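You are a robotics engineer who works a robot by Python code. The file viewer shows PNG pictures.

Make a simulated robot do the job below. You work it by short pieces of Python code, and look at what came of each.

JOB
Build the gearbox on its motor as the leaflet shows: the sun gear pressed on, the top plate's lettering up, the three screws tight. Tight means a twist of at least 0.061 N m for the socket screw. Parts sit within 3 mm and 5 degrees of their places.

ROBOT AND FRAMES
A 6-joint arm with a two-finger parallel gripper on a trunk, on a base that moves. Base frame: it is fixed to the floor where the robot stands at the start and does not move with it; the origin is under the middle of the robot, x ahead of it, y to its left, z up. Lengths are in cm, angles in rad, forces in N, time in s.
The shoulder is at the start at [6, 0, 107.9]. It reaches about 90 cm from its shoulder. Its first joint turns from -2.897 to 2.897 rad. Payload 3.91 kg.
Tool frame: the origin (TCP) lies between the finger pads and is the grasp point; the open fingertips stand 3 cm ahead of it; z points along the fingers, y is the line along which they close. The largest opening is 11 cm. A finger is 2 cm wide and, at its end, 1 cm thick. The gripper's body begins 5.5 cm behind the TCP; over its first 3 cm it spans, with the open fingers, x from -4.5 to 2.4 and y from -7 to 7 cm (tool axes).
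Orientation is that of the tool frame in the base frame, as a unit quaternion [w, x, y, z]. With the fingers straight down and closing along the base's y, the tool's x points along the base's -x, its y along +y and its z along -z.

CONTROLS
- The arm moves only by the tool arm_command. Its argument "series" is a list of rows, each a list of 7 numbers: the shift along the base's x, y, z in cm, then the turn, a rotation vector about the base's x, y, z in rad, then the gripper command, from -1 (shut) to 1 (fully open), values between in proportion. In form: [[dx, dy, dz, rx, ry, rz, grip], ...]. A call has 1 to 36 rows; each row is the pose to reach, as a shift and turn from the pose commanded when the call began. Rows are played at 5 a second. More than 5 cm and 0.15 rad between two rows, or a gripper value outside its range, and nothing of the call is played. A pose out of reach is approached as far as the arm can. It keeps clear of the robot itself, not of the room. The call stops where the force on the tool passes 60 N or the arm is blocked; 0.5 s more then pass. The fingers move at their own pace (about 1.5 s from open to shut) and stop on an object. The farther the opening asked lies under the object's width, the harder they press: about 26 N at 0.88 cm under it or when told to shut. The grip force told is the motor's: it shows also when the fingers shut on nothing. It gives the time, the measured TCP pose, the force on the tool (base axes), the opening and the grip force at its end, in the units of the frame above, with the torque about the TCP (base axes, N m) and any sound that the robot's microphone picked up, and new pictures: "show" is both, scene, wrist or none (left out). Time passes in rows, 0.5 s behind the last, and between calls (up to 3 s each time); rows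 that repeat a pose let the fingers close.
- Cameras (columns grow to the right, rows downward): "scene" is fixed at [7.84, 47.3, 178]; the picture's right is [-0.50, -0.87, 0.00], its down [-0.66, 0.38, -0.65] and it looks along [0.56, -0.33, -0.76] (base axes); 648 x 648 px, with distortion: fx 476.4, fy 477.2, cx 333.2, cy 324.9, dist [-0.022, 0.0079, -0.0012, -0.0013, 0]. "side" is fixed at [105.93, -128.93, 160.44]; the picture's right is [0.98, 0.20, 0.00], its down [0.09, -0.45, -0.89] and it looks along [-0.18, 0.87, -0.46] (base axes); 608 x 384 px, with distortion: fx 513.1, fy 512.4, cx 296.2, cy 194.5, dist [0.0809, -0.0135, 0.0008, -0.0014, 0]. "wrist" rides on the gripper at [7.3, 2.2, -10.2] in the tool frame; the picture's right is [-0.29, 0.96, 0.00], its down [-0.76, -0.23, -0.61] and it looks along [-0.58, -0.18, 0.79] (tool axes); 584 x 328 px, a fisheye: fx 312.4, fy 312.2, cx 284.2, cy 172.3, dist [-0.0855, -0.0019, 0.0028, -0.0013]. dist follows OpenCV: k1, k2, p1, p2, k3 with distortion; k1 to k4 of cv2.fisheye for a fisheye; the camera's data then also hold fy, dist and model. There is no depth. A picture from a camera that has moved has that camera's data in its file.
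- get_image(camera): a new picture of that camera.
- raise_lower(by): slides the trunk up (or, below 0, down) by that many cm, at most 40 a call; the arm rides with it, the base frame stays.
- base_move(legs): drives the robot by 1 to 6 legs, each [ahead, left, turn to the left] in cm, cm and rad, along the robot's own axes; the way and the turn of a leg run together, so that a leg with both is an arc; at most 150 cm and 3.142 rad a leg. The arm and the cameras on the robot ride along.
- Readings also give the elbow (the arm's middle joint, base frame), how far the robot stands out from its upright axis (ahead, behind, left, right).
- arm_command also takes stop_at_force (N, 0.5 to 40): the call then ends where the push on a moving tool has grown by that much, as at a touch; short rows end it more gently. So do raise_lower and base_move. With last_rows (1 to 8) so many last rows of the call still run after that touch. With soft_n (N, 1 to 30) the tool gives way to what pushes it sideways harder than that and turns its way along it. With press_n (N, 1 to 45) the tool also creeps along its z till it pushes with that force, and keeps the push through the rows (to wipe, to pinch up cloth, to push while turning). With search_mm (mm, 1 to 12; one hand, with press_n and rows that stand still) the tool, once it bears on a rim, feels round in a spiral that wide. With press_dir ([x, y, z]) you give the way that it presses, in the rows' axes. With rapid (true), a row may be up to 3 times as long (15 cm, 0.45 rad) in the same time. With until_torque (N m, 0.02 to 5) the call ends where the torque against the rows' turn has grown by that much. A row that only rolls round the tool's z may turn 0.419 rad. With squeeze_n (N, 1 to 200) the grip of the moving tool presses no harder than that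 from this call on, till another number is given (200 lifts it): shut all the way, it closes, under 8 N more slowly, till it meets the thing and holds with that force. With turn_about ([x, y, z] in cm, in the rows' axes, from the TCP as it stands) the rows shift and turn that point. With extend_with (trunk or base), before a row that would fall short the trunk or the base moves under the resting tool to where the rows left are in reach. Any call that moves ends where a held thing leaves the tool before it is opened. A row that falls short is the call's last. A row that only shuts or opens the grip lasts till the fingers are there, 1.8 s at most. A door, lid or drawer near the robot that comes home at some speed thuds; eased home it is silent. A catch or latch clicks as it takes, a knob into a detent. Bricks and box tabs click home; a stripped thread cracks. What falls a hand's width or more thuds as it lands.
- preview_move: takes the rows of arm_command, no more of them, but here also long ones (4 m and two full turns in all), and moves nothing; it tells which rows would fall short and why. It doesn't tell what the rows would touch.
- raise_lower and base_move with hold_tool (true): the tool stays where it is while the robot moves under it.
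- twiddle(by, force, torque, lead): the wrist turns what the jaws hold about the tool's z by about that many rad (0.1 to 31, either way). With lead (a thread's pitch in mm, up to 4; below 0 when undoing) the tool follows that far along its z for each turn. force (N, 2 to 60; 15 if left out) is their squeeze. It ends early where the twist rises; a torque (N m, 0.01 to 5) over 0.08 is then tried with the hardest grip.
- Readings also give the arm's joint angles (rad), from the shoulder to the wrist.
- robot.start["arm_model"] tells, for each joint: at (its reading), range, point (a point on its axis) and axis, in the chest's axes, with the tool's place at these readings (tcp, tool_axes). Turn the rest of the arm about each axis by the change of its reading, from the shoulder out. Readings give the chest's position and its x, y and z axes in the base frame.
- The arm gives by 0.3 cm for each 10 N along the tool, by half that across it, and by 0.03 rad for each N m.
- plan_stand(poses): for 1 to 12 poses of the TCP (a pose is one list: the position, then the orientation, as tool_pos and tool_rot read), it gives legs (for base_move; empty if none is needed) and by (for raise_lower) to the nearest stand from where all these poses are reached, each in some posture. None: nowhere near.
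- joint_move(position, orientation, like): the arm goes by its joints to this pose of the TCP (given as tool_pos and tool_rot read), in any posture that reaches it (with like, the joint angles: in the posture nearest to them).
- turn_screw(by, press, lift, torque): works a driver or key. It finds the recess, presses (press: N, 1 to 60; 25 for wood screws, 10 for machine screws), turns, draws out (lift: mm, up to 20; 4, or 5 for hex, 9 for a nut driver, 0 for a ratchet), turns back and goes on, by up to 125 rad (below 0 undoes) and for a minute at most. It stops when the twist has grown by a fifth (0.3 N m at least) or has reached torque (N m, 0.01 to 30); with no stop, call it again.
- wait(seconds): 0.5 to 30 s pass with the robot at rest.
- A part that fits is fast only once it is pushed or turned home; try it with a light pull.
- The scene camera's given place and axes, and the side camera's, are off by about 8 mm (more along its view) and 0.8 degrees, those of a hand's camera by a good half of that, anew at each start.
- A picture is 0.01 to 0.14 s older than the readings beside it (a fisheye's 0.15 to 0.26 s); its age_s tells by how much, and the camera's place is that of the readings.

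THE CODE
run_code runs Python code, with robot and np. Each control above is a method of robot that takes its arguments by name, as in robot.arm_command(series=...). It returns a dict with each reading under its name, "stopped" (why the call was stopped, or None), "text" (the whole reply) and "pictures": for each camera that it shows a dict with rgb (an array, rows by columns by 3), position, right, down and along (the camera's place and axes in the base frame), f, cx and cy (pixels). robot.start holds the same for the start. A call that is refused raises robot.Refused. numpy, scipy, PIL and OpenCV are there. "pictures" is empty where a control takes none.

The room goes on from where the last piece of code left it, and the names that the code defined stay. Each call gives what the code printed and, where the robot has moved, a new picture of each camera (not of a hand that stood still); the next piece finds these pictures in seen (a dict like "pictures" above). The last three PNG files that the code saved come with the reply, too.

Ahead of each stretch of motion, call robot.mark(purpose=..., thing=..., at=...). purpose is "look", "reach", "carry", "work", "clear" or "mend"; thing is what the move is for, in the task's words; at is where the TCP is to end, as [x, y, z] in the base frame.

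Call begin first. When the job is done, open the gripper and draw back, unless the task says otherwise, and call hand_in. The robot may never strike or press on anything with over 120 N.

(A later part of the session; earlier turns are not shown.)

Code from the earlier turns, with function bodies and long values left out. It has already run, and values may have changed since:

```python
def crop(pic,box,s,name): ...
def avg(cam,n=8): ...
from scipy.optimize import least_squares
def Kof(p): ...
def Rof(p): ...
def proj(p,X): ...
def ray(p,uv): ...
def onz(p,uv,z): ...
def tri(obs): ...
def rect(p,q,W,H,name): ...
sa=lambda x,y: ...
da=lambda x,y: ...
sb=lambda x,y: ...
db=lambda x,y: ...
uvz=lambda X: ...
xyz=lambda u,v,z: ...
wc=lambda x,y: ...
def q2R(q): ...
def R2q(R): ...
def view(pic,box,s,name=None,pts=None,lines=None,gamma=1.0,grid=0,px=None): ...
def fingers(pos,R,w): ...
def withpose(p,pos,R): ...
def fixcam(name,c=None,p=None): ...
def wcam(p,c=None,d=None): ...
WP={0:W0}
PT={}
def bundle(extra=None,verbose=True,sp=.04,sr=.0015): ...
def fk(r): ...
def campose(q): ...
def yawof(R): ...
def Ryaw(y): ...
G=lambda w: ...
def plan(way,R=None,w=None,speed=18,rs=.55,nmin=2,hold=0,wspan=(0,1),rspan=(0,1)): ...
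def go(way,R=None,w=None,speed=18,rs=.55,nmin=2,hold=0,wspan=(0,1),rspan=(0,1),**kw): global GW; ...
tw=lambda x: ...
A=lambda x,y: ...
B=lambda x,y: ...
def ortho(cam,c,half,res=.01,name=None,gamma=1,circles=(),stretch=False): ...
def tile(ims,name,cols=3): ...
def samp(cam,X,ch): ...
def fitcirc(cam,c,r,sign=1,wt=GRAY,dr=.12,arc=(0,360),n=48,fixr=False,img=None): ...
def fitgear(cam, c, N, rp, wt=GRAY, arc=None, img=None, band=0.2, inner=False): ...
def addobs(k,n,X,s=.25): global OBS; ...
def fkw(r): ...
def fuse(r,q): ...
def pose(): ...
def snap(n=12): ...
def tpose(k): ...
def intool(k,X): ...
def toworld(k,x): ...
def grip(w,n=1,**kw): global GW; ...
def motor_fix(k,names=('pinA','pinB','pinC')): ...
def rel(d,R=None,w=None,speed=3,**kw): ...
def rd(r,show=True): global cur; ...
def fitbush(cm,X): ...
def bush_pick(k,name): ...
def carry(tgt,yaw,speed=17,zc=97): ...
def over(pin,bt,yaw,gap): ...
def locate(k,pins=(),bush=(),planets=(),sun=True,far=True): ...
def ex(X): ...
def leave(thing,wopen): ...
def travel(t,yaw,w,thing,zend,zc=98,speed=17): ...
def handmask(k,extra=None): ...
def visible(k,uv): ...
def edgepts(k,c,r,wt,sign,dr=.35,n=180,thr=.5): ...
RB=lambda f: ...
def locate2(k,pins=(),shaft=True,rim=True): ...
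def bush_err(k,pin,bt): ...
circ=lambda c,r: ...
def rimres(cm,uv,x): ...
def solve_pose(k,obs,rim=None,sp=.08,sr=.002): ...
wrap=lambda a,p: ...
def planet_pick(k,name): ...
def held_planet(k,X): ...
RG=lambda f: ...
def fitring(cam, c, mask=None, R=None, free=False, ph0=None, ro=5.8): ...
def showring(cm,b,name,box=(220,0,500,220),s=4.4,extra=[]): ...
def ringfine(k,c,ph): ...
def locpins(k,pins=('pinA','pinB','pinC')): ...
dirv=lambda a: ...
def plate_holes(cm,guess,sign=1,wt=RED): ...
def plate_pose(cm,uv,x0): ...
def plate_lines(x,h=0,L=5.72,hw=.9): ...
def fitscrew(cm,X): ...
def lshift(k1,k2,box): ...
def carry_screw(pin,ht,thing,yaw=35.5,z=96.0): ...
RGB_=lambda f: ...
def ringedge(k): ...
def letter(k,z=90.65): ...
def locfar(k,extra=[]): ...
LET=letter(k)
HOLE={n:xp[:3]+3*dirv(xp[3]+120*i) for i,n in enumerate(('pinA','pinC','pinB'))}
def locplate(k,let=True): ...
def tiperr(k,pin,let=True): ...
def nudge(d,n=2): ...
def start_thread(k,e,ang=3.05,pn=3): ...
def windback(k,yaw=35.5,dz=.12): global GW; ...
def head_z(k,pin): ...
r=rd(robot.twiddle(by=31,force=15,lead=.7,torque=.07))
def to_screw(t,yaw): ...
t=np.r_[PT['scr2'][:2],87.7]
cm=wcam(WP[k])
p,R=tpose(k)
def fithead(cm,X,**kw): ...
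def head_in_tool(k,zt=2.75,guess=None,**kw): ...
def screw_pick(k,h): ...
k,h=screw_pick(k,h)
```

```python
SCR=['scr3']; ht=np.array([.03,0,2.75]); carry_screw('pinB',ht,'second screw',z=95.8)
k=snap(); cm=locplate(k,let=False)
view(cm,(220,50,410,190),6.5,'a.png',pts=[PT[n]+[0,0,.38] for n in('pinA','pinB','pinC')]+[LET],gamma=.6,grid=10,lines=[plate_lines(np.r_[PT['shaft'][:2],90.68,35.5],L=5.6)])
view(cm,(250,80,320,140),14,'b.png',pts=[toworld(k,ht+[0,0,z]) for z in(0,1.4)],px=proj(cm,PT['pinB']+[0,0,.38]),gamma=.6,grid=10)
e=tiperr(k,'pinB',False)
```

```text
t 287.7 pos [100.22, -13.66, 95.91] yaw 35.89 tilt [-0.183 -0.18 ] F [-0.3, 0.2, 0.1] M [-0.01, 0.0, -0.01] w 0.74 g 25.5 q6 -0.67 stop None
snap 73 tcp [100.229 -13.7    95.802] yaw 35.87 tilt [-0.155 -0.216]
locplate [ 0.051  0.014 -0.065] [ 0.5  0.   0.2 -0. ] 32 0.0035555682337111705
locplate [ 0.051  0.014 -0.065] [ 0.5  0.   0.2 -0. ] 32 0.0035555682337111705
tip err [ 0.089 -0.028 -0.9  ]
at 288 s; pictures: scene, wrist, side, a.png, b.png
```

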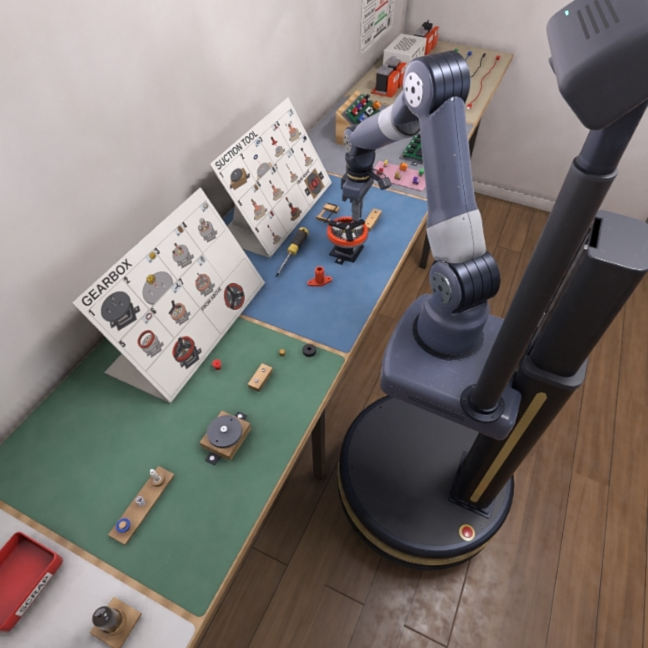

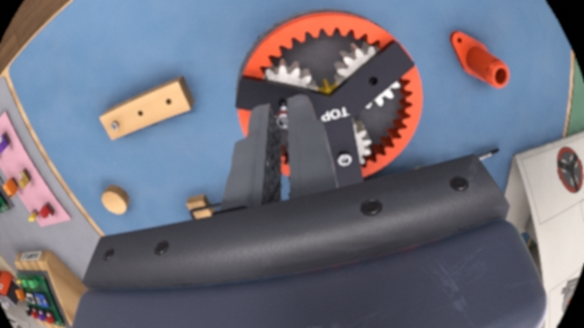

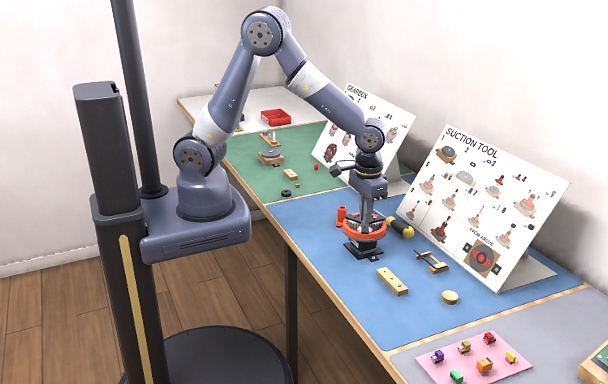

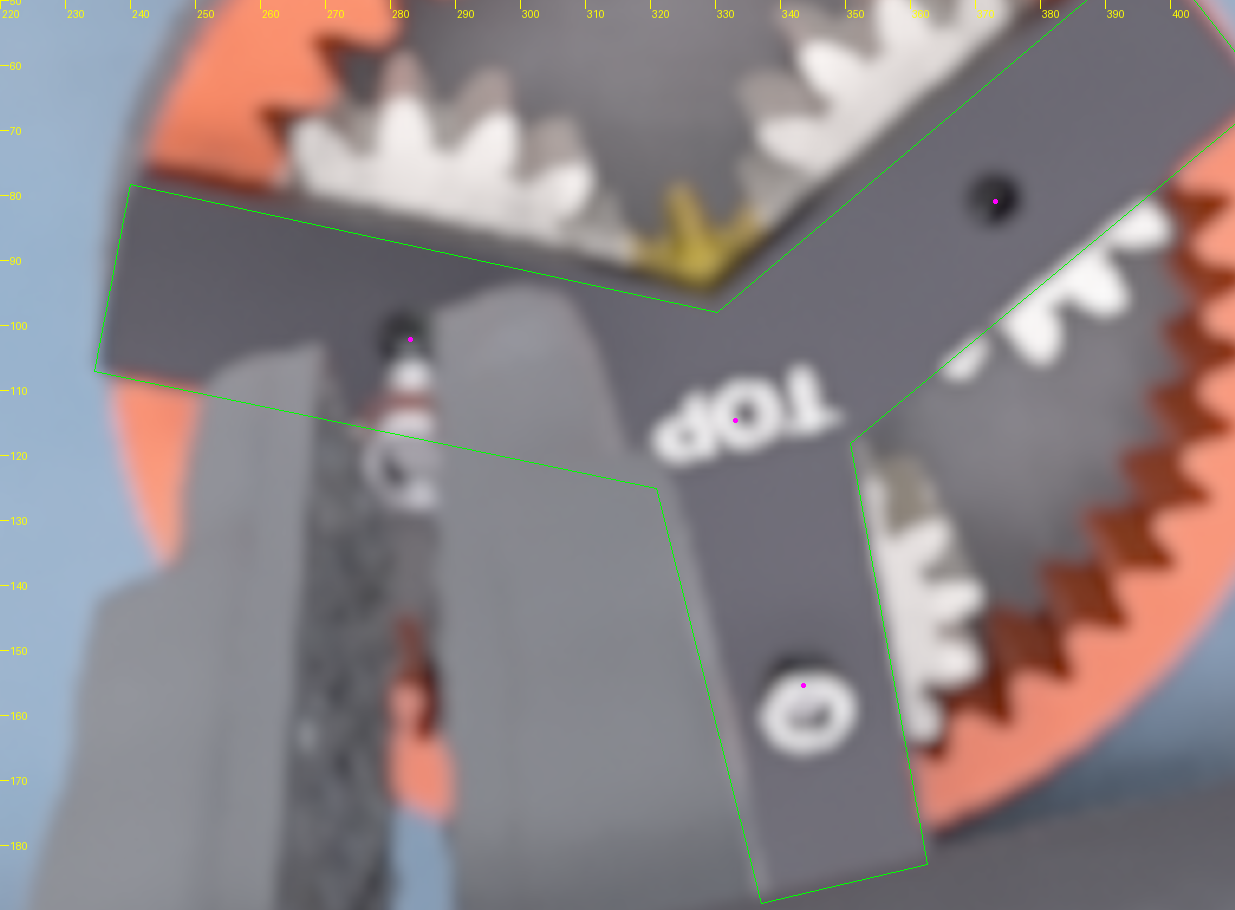

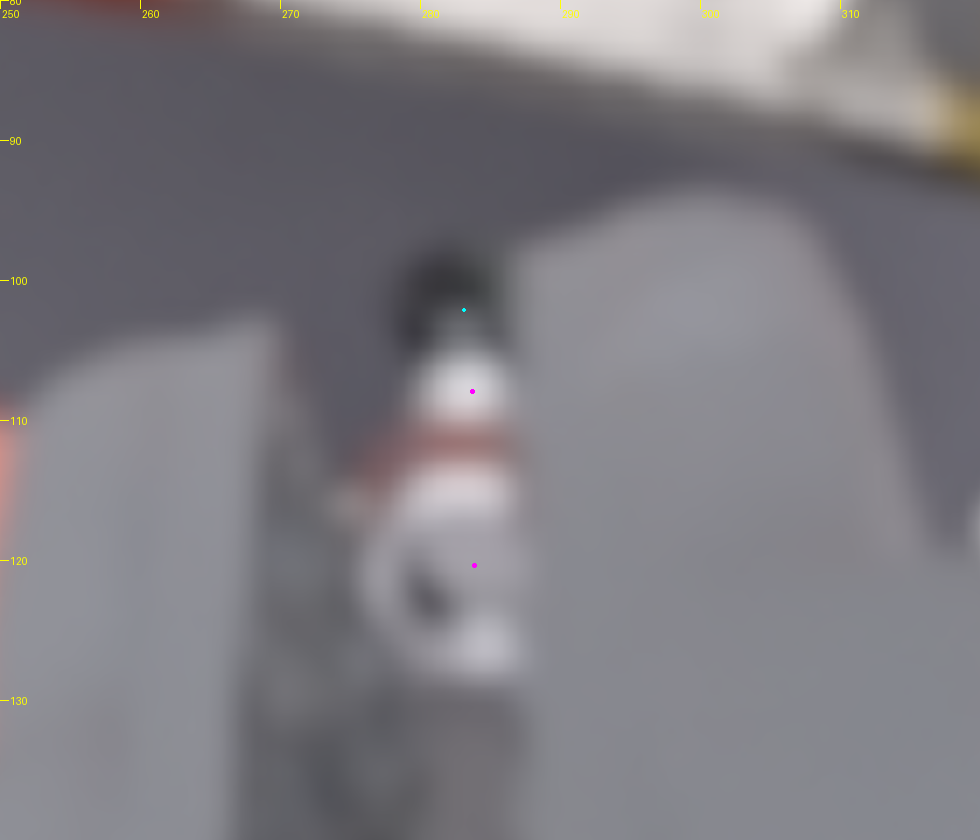

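```python
ht=np.array([.02,-.02,2.75])
def insert(k,pin,let=True):
    e=tiperr(k,pin,let)
    rel([[e[0]*.7,e[1]*.7,-.3],[e[0]*.7,e[1]*.7,e[2]+.27]],speed=2)
    k=snap(); e=tiperr(k,pin,let)
    for i in range(2):
        if np.hypot(*e[:2])<.1: break
        nudge([e[0]*.7,e[1]*.7,min(0,(e[2]+.15)*.5)]); k=snap(); e=tiperr(k,pin,let)
    rel([[e[0]*.8,e[1]*.8,-.06],[e[0]*.8,e[1]*.8,e[2]-.8]],speed=.8,stop_at_force=2)
    k=snap(); e=tiperr(k,pin,let); cm=wcam(WP[k])
    view(cm,(250,80,320,140),14,'b.png',pts=[toworld(k,ht+[0,0,z]) for z in(0,1.4)],px=proj(cm,HOLE[pin]),gamma=.6,grid=10)
    return k,e
k,e=insert(k,'pinB')
```

```text
locplate [ 0.061 -0.016 -0.039] [ 1.  -0.1  0.  -0.2 -0.5  0.1] 32 0.00504661364559178
tip err [ 0.061  0.008 -0.926]
t 288.8 pos [100.15, -13.67, 95.06] yaw 35.89 tilt [-0.183 -0.18 ] F [1.1, -0.3, -0.6] M [0.0, 0.0, -0.01] w 0.74 g 25.9 q6 -0.67 stop None
snap 74 tcp [100.259 -13.718  94.988] yaw 35.87 tilt [-0.154 -0.178]
locplate [ 0.01  -0.025  0.027] [ 0.9  0.6  0.1  0.1 -1.1 -0.3] 30 0.007794078821168782
tip err [ 0.08   0.032 -0.178]
t 290.4 pos [100.38, -13.5, 94.74] yaw 35.89 tilt [-0.183 -0.18 ] F [0.3, -1.2, 1.0] M [-0.02, -0.02, 0.0] w 0.74 g 26.7 q6 -0.665 stop stopped in row 6: the force on the tool changed by as much as was asked; the commanded pose now lies on the row's line, as far along as the tool got
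snap 75 tcp [100.428 -13.5    94.705] yaw 35.87 tilt [-0.068 -0.214]
locplate [ 0.025 -0.07   0.025] [ 1.2 -0.  -0.1 -0.3 -2.5  0.1] 30 0.010449682010581274
tip err [-0.107 -0.142  0.107]
at 290 s; pictures: scene, wrist, side, b.png
```

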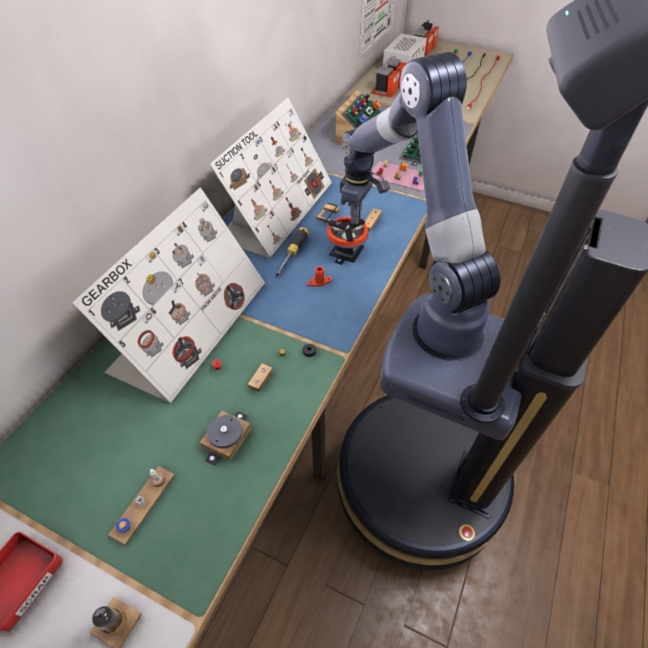

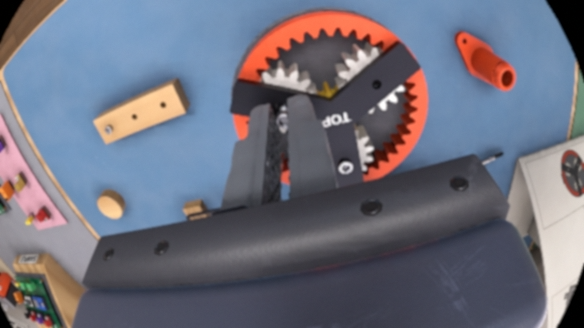

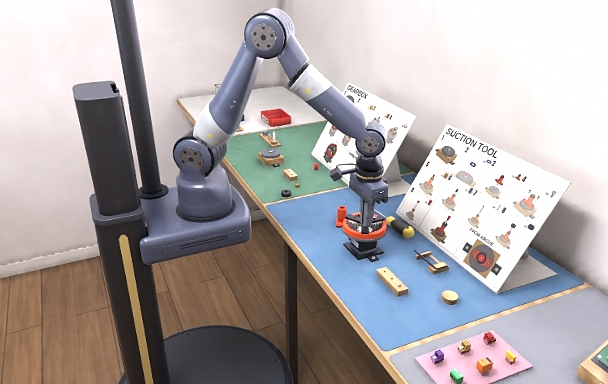

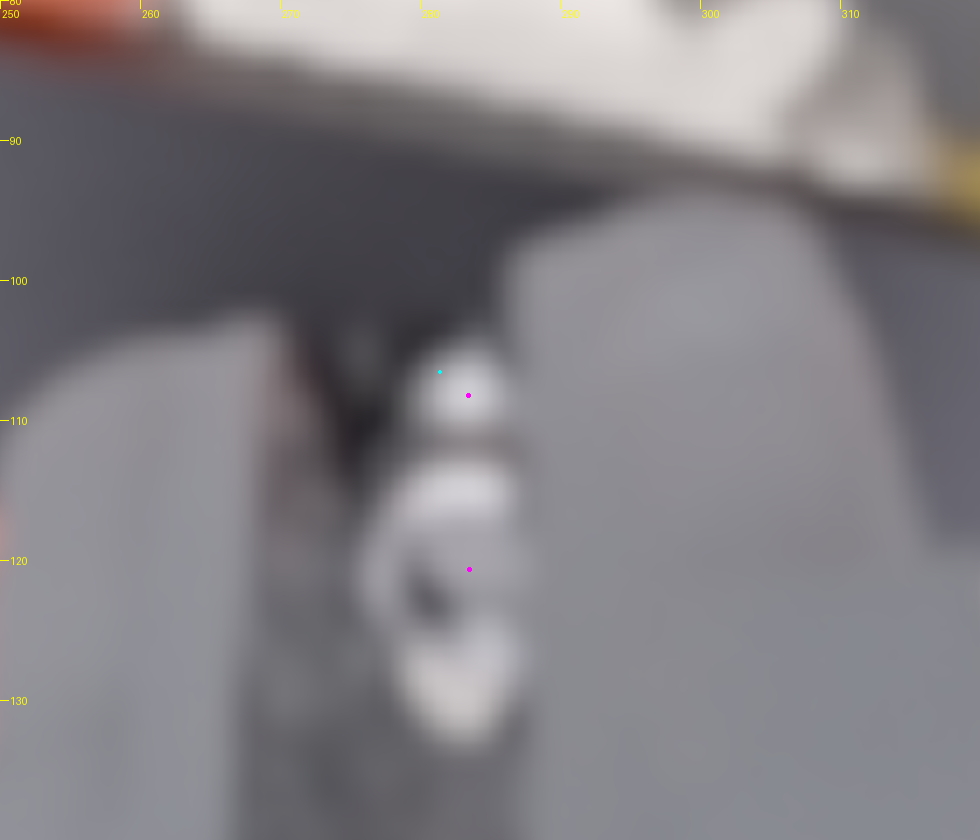

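```python
nudge([-.06,-.09,0],2)
k=snap(); e=tiperr(k,'pinB',False)
if np.hypot(*e[:2])<.11:
    rel([[e[0]*.4,e[1]*.4,-.06],[e[0]*.4,e[1]*.4,e[2]-.8]],speed=.8,stop_at_force=2)
    k=snap(); e=tiperr(k,'pinB',False)
cm=wcam(WP[k]); view(cm,(250,80,320,140),14,'b.png',pts=[toworld(k,ht+[0,0,z]) for z in(0,1.4)],px=proj(cm,HOLE['pinB']),gamma=.6,grid=10)
```

```text
t 291.0 pos [100.25, -13.65, 94.68] yaw 35.89 tilt [-0.183 -0.18 ] F [-0.6, -0.5, 0.1] M [0.01, 0.0, 0.01] w 0.74 g 26.1 q6 -0.67 stop None
snap 76 tcp [100.296 -13.664  94.644] yaw 35.88 tilt [-0.155 -0.156]
locplate [0.137 0.099 0.041] [0.2 0.4 0.2 0. ] 30 0.002948864141248731
tip err [-0.087 -0.143  0.153]
at 291 s; pictures: scene, wrist, side, b.png
```

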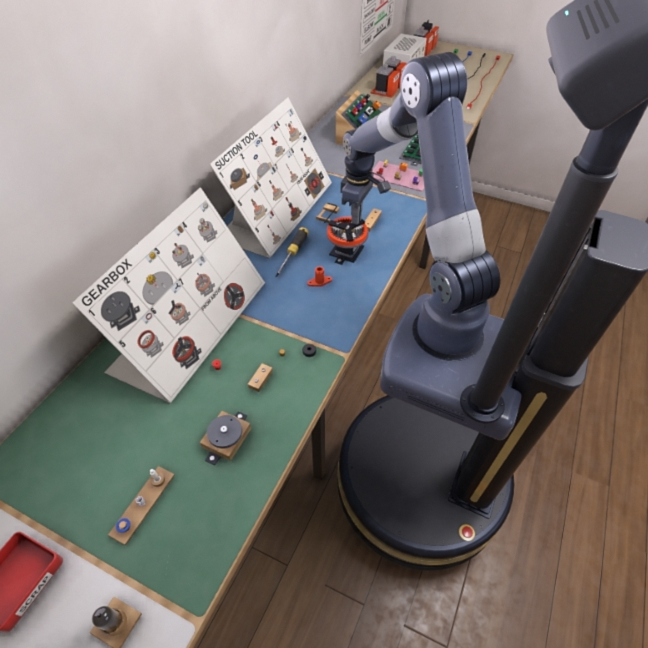

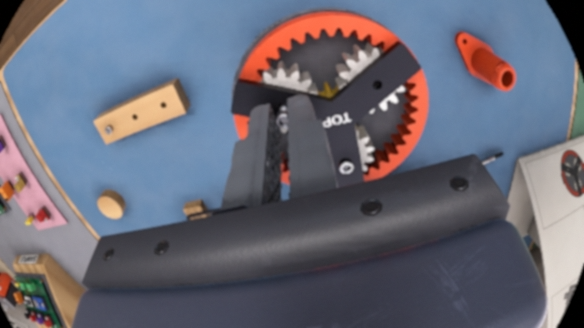

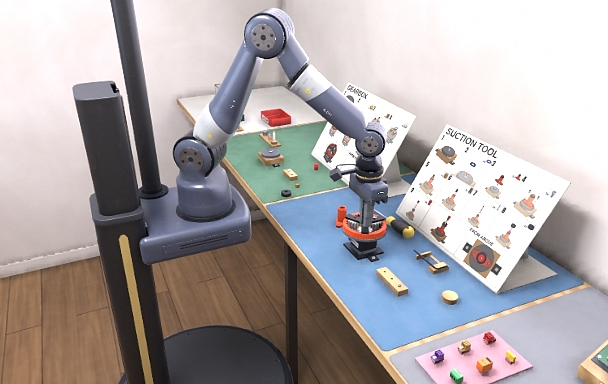

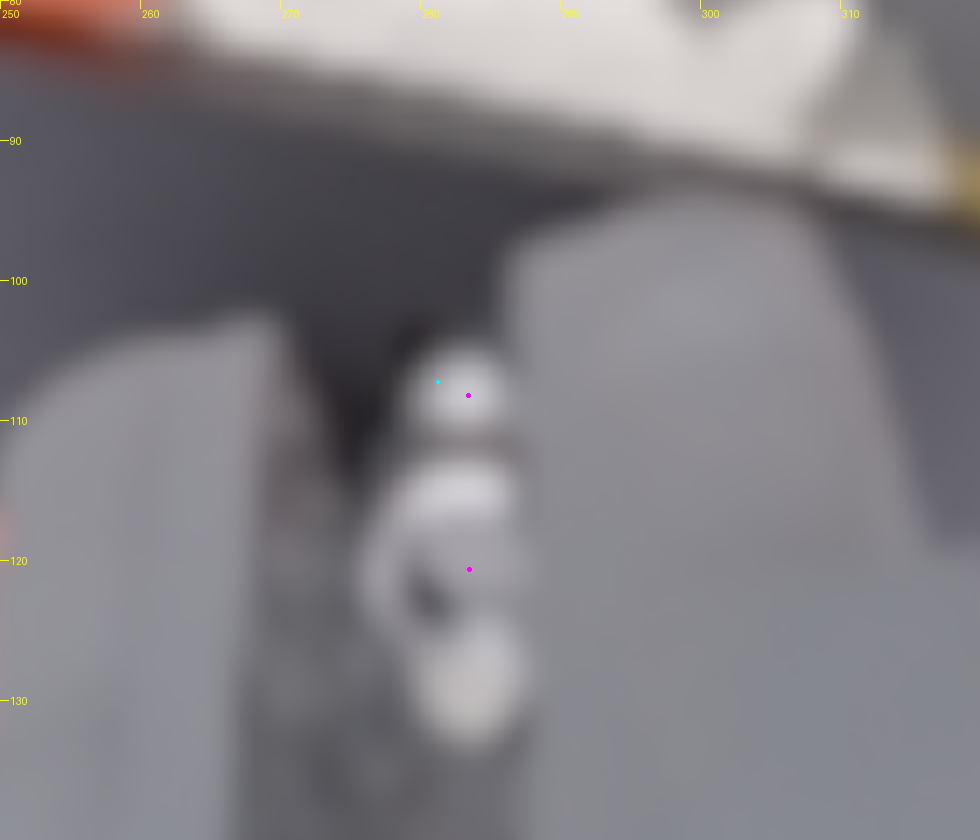

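```python
rel([[-.06,-.11,-.03],[-.06,-.11,-.65]],speed=.6,stop_at_force=2.5)
k=snap(); e=tiperr(k,'pinB',False)
cm=wcam(WP[k]); view(cm,(250,80,320,140),14,'b.png',pts=[toworld(k,ht+[0,0,z]) for z in(0,1.4)],px=proj(cm,HOLE['pinB']),gamma=.6,grid=10)
```

```text
t 293.2 pos [100.34, -13.62, 94.23] yaw 35.89 tilt [-0.257 -0.324] F [-0.3, -2.5, 2.0] M [-0.05, 0.07, -0.03] w 0.73 g 26.3 q6 -0.668 stop stopped in row 8: the force on the tool changed by as much as was asked; the commanded pose now lies on the row's line, as far along as the tool got
snap 77 tcp [100.326 -13.692  94.242] yaw 35.87 tilt [-0.23  -0.299]
locplate [ 0.016 -0.056  0.038] [-0.2  0.2  0.6 -0.2] 26 0.0025283330448191417
tip err [0.012 0.055 0.557]
at 293 s; pictures: scene, wrist, side, b.png
```

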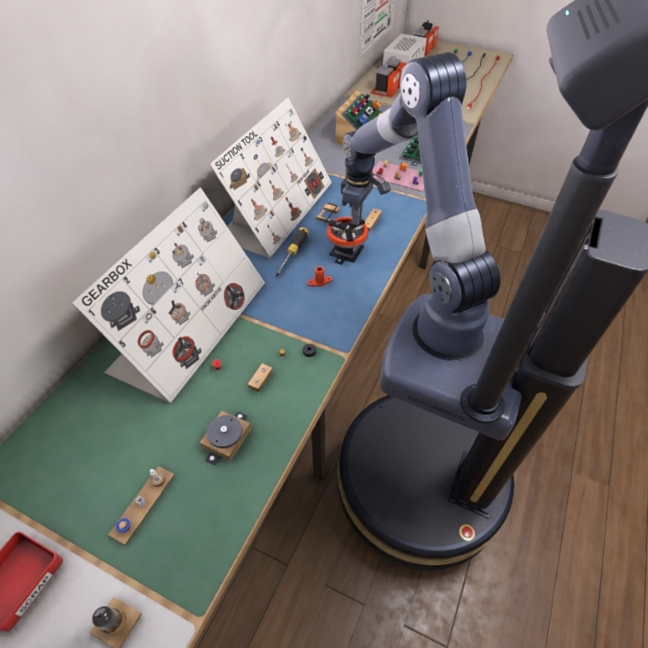

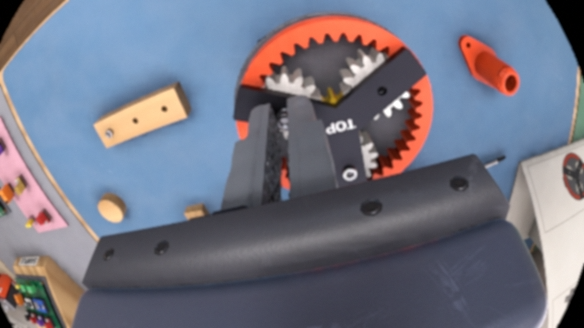

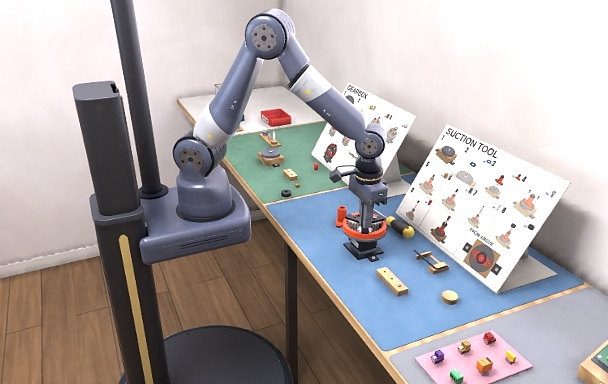

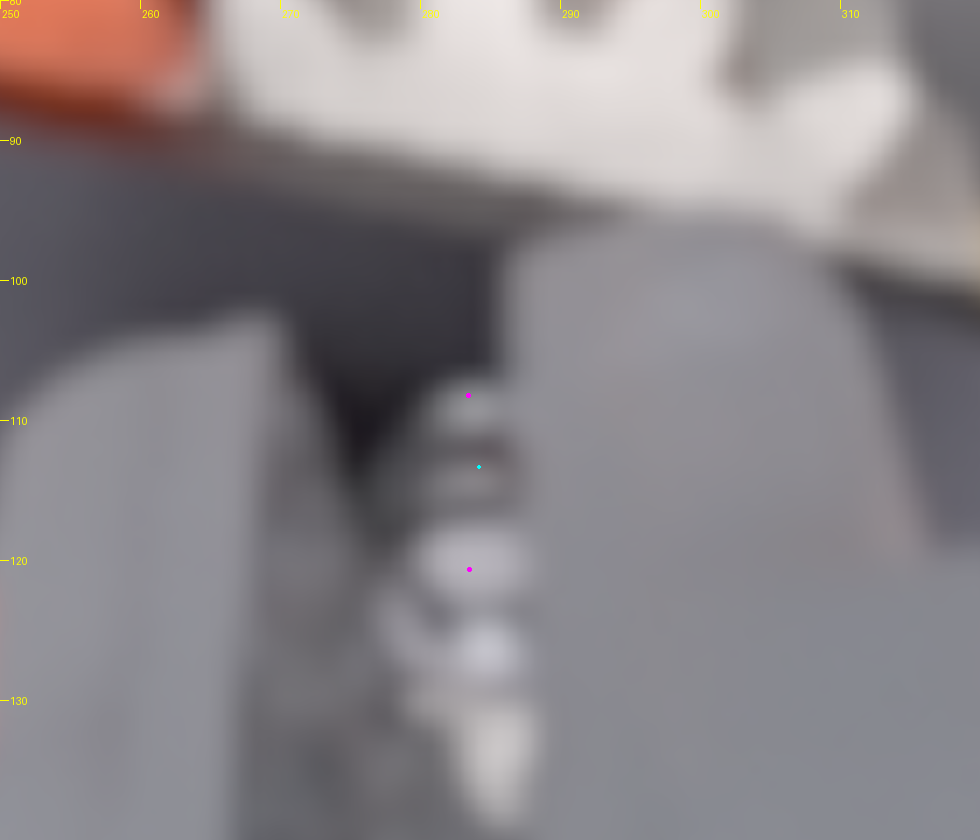

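```python
def start_roll(ang=3.05,pn=3):
    _,R=pose(); ax=R.apply([0,0,1]); n=12
    return rd(robot.arm_command(series=[[0,0,0,*[float(v) for v in ax*ang*i/n],-1] for i in range(n+1)],press_n=pn))
robot.mark(purpose='work',thing='second screw',at=[100.33,-13.73,93.9])
start_roll()
k=snap(); cm=locplate(k,False); print(tpose(k)[0])
if abs(cur['moment'][2])<.07 and np.hypot(*cur['force'][:2])<6:
    r=rd(robot.twiddle(by=28.2,force=15,lead=.7,torque=.07)); GW=r['width']
    k=snap(); cm=locplate(k,False); p,R=tpose(k); print(p); head_z(k,'pinB')
view(cm,(200,30,370,170),7,'a.png',pts=[np.r_[PT['pinB'][:2],z] for z in(90.68,91.08,91.5)],gamma=.7,grid=10)
```

```text
t 296.2 pos [100.39, -13.57, 94.18] yaw -139.29 tilt [-0.095 -0.402] F [0.4, -2.8, 4.5] M [-0.01, 0.02, 0.02] w 0.71 g 25.8 q6 2.391 stop None
snap 78 tcp [100.334 -13.701  94.247] yaw -139.27 tilt [-0.131 -0.414]
locplate [ 0.045  0.007 -0.05 ] [-0.1 -0.5  0.1  3.6] 55 0.006626394330892182
[100.379 -13.694  94.197]
t 360.5 pos [100.2, -13.58, 93.96] yaw -75.37 tilt [-0.148 -0.755] F [0.0, 0.1, -0.2] M [0.02, -0.01, -0.02] w 1.44 g 0.1 q6 1.285 stop None
    ['mean force: [-0.92, -0.52, -0.47]', 'fingers rolled: 28.205', 'strokes: 10']
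snap 79 tcp [100.299 -13.665  93.919] yaw -75.38 tilt [-0.148 -0.79 ]
locplate [ 0.105  0.012 -0.013] [] 60 0.004328351132405928
[100.404 -13.652  93.906]
pinB head top z [91.072] side res px [-0.717 -0.003] r 0.4200140627778885
at 361 s; pictures: scene, wrist, side, a.png
```

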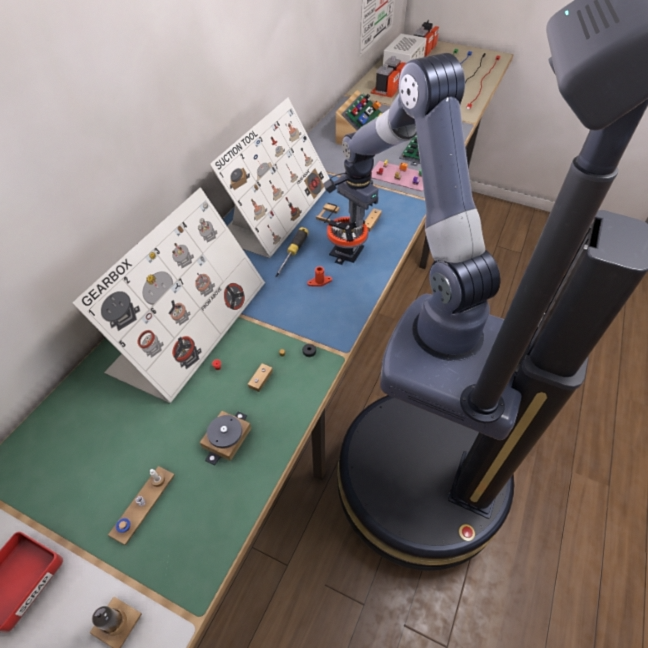

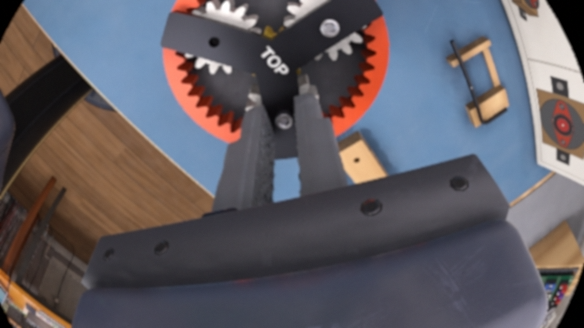

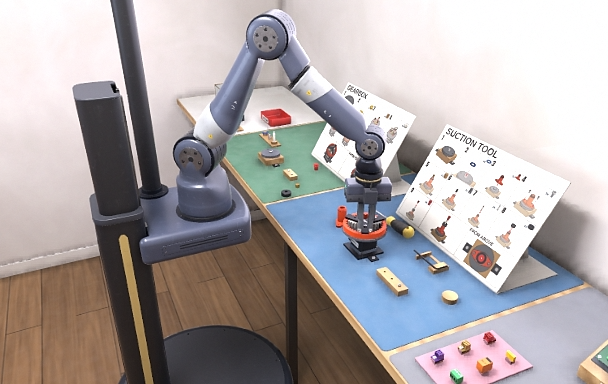

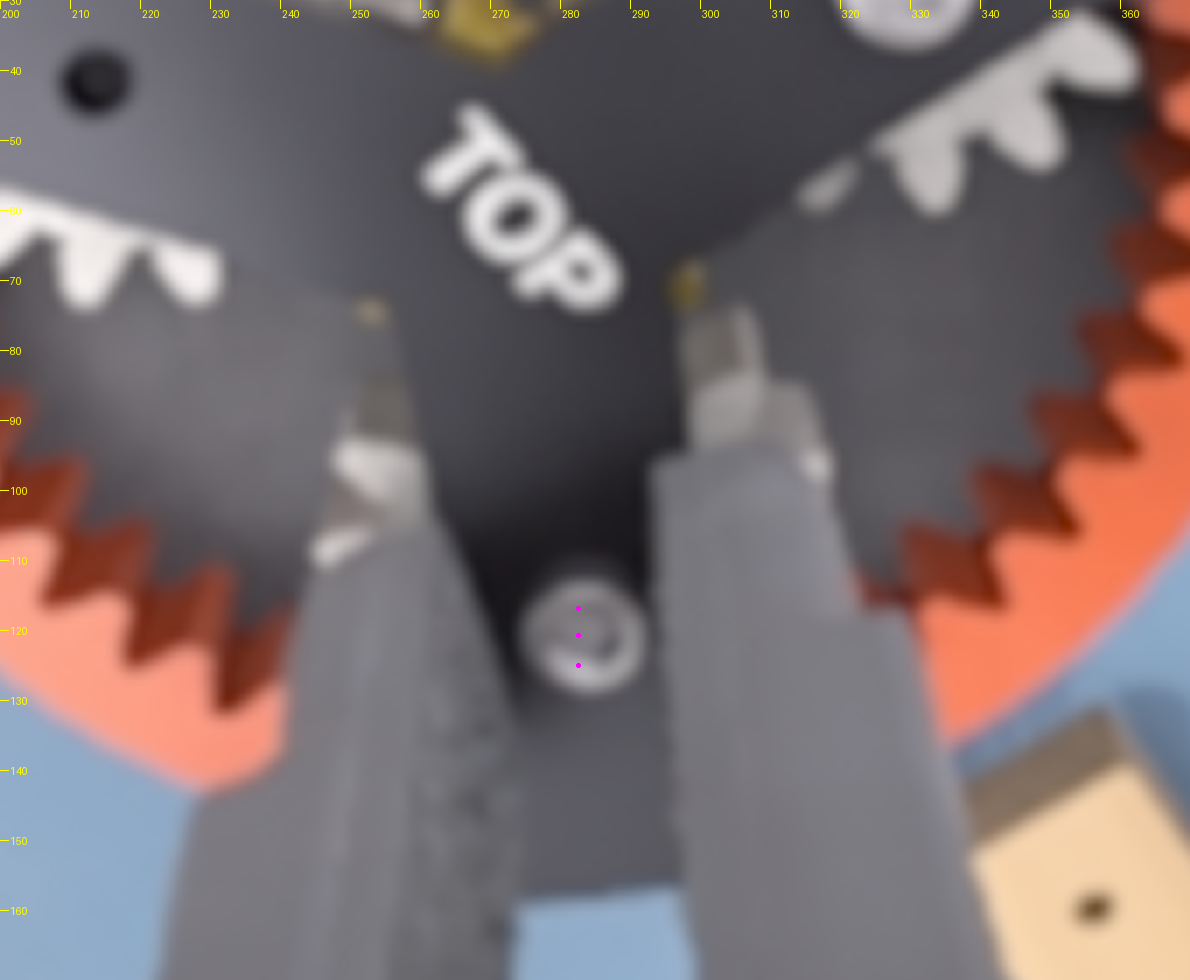

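```python
print('letter',letter(k)-LET)
t=np.r_[PT['scr3'][:2],87.7]; robot.mark(purpose='reach',thing='third screw',at=[float(t[0]),float(t[1]),86.65])
to_screw(t,10)
k=snap(); cm=wcam(WP[k]); p,R=tpose(k); h=head_in_tool(k,p[2]-83.88,guess=intool(k,PT['scr3']))
view(cm,(200,20,370,170),6.5,'b.png',pts=[toworld(k,h)],grid=10)
if np.hypot(*h[:2])<.4: k,h=screw_pick(k,h)
```

```text
letter [-0.046  0.044 -0.   ]
t 365.7 pos [109.92, -27.28, 87.68] yaw 9.76 tilt [-0.085 -0.352] F [-0.3, 0.5, 1.1] M [-0.01, 0.01, 0.0] w 1.71 g 0.2 q6 -0.45 stop None
snap 80 tcp [109.889 -27.332  87.657] yaw 9.68 tilt [-0.056 -0.26 ]
head in tool [0.047 0.091 3.777] (np.float64(0.3964102170267531), np.float64(0.00818394435060149))
t 367.7 pos [109.8, -27.21, 86.61] yaw 9.76 tilt [-0.095 -0.238] F [0.8, 0.2, -0.1] M [-0.02, 0.03, -0.02] w 1.71 g 0.0 q6 -0.449 stop stopped in row 7: the force on the tool changed by as much as was asked; the commanded pose now lies on the row's line, as far along as the tool got
snap 81 tcp [109.909 -27.237  86.603] yaw 9.76 tilt [-0.026 -0.224]
head in tool [-0.044 -0.006  2.75 ] (np.float64(0.40771393633117037), np.float64(0.005154741041550979))
t 368.4 pos [109.98, -27.3, 86.76] yaw 9.76 tilt [-0.095 -0.238] F [-0.4, -0.2, 0.3] M [-0.02, 0.02, -0.01] w 0.74 g 25.6 q6 -0.449 stop None
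    ['mean force: [0.22, 0.08, 0.2]']
snap 82 tcp [110.039 -27.23   86.741] yaw 9.76 tilt [-0.028 -0.236]
head in tool [0.076 0.003 2.75 ] (np.float64(0.38), np.float64(0.010115402332452506))
at 368 s; pictures: scene, wrist, side, b.png, a.png
```

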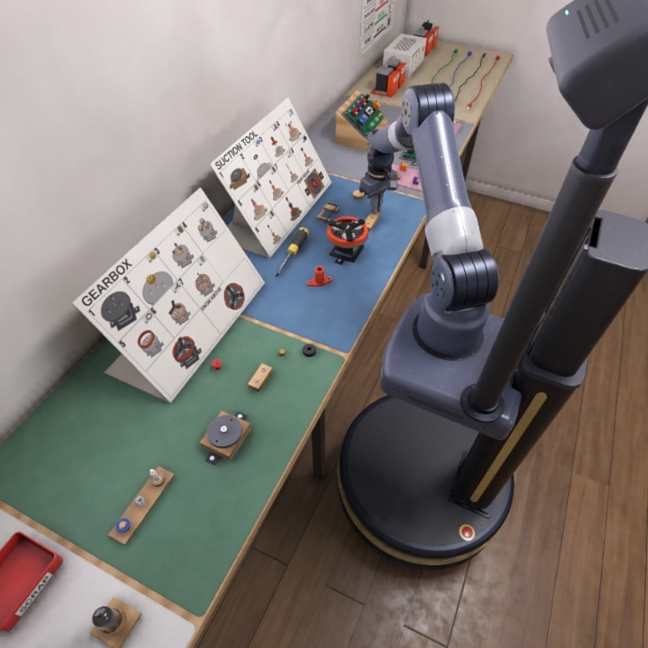

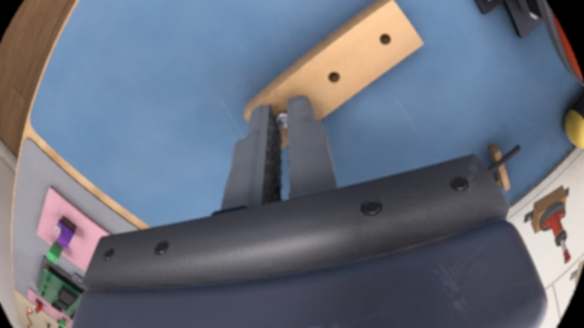

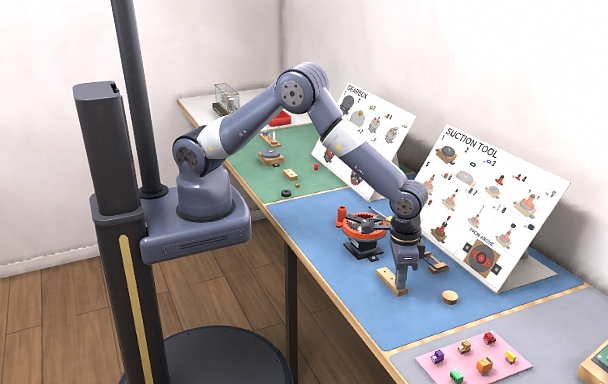

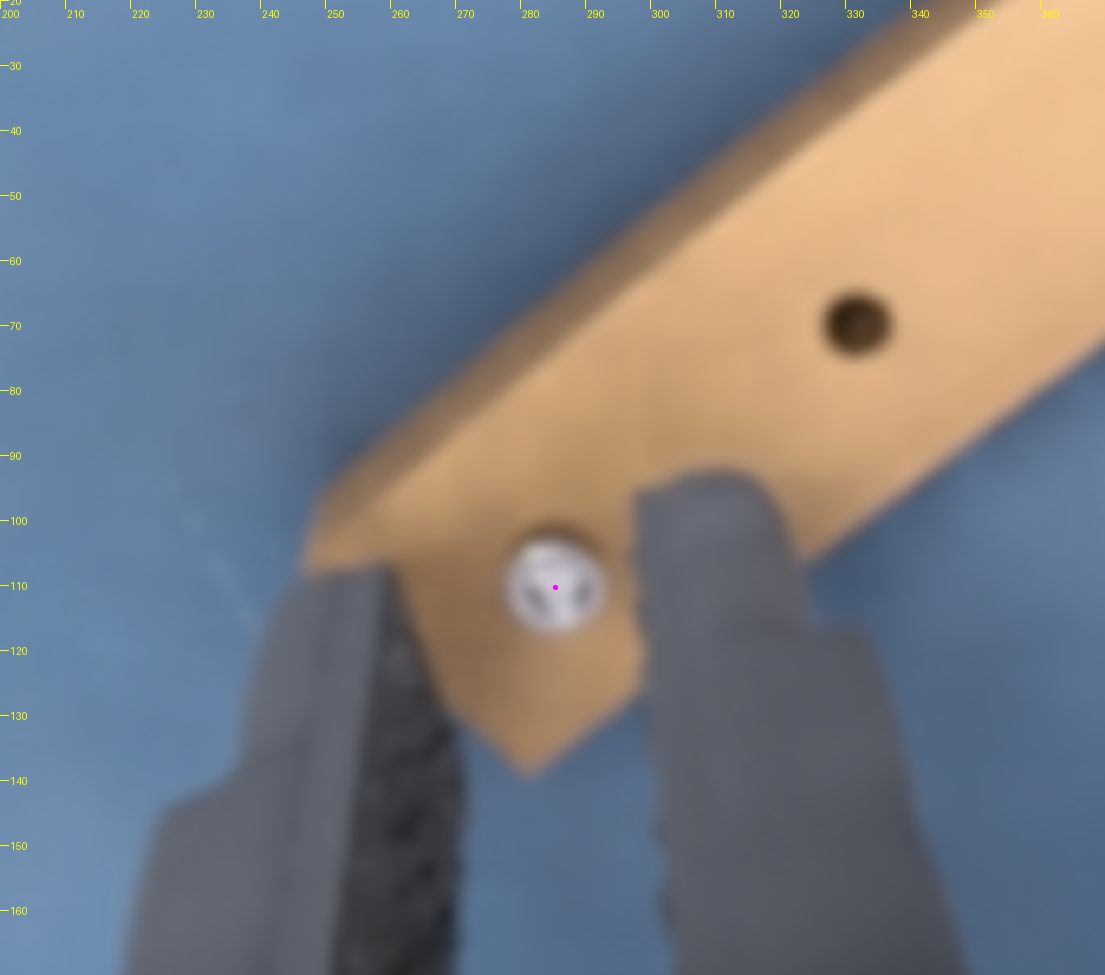

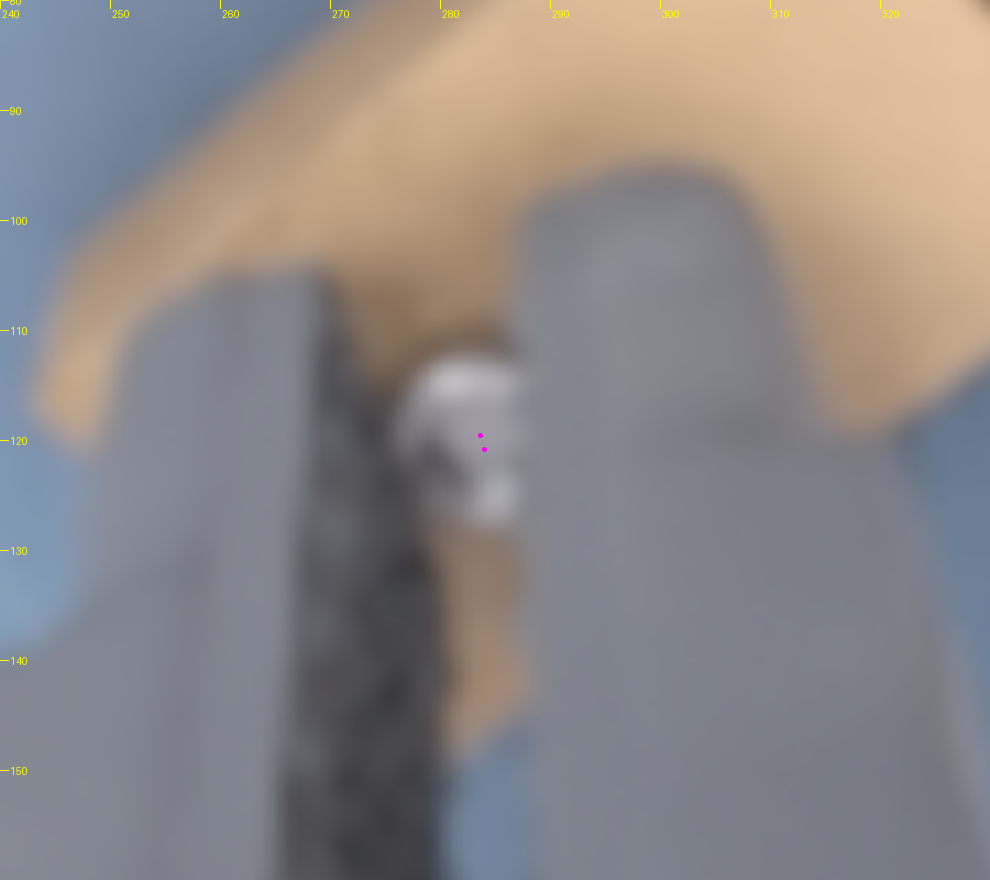

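```python
SCR=[]; ht=np.array([.05,-.01,2.79]); carry_screw('pinC',ht,'third screw',yaw=95.5,z=95.8)
k=snap(); cm=locplate(k,let=True)
view(cm,(150,10,340,170),6.5,'a.png',pts=[PT[n]+[0,0,.38] for n in('pinA','pinB','pinC')]+[PT[n]+[0,0,.88] for n in('pinA','pinB')]+[LET],gamma=.6,grid=10,lines=[plate_lines(np.r_[PT['shaft'][:2],90.68,35.5],L=5.6)])
view(cm,(250,80,320,140),14,'b.png',pts=[toworld(k,ht+[0,0,z]) for z in(0,1.4)],px=proj(cm,HOLE['pinC']),gamma=.6,grid=10)
e=tiperr(k,'pinC')
```

```text
t 375.4 pos [97.07, -9.46, 95.84] yaw 95.75 tilt [-0.409  0.061] F [-0.7, -0.3, -0.2] M [0.01, 0.0, -0.02] w 0.74 g 26.6 q6 -1.62 stop None
snap 83 tcp [97.116 -9.435 95.83 ] yaw 95.69 tilt [-0.321  0.068]
locplate [ 0.024 -0.044 -0.009] [-0.1 -0.3] 51 0.005634056525477326
locplate [ 0.024 -0.044 -0.009] [-0.1 -0.3] 51 0.005634056525477326
tip err [ 0.181  0.006 -0.943]
at 375 s; pictures: scene, wrist, side, a.png, b.png
```

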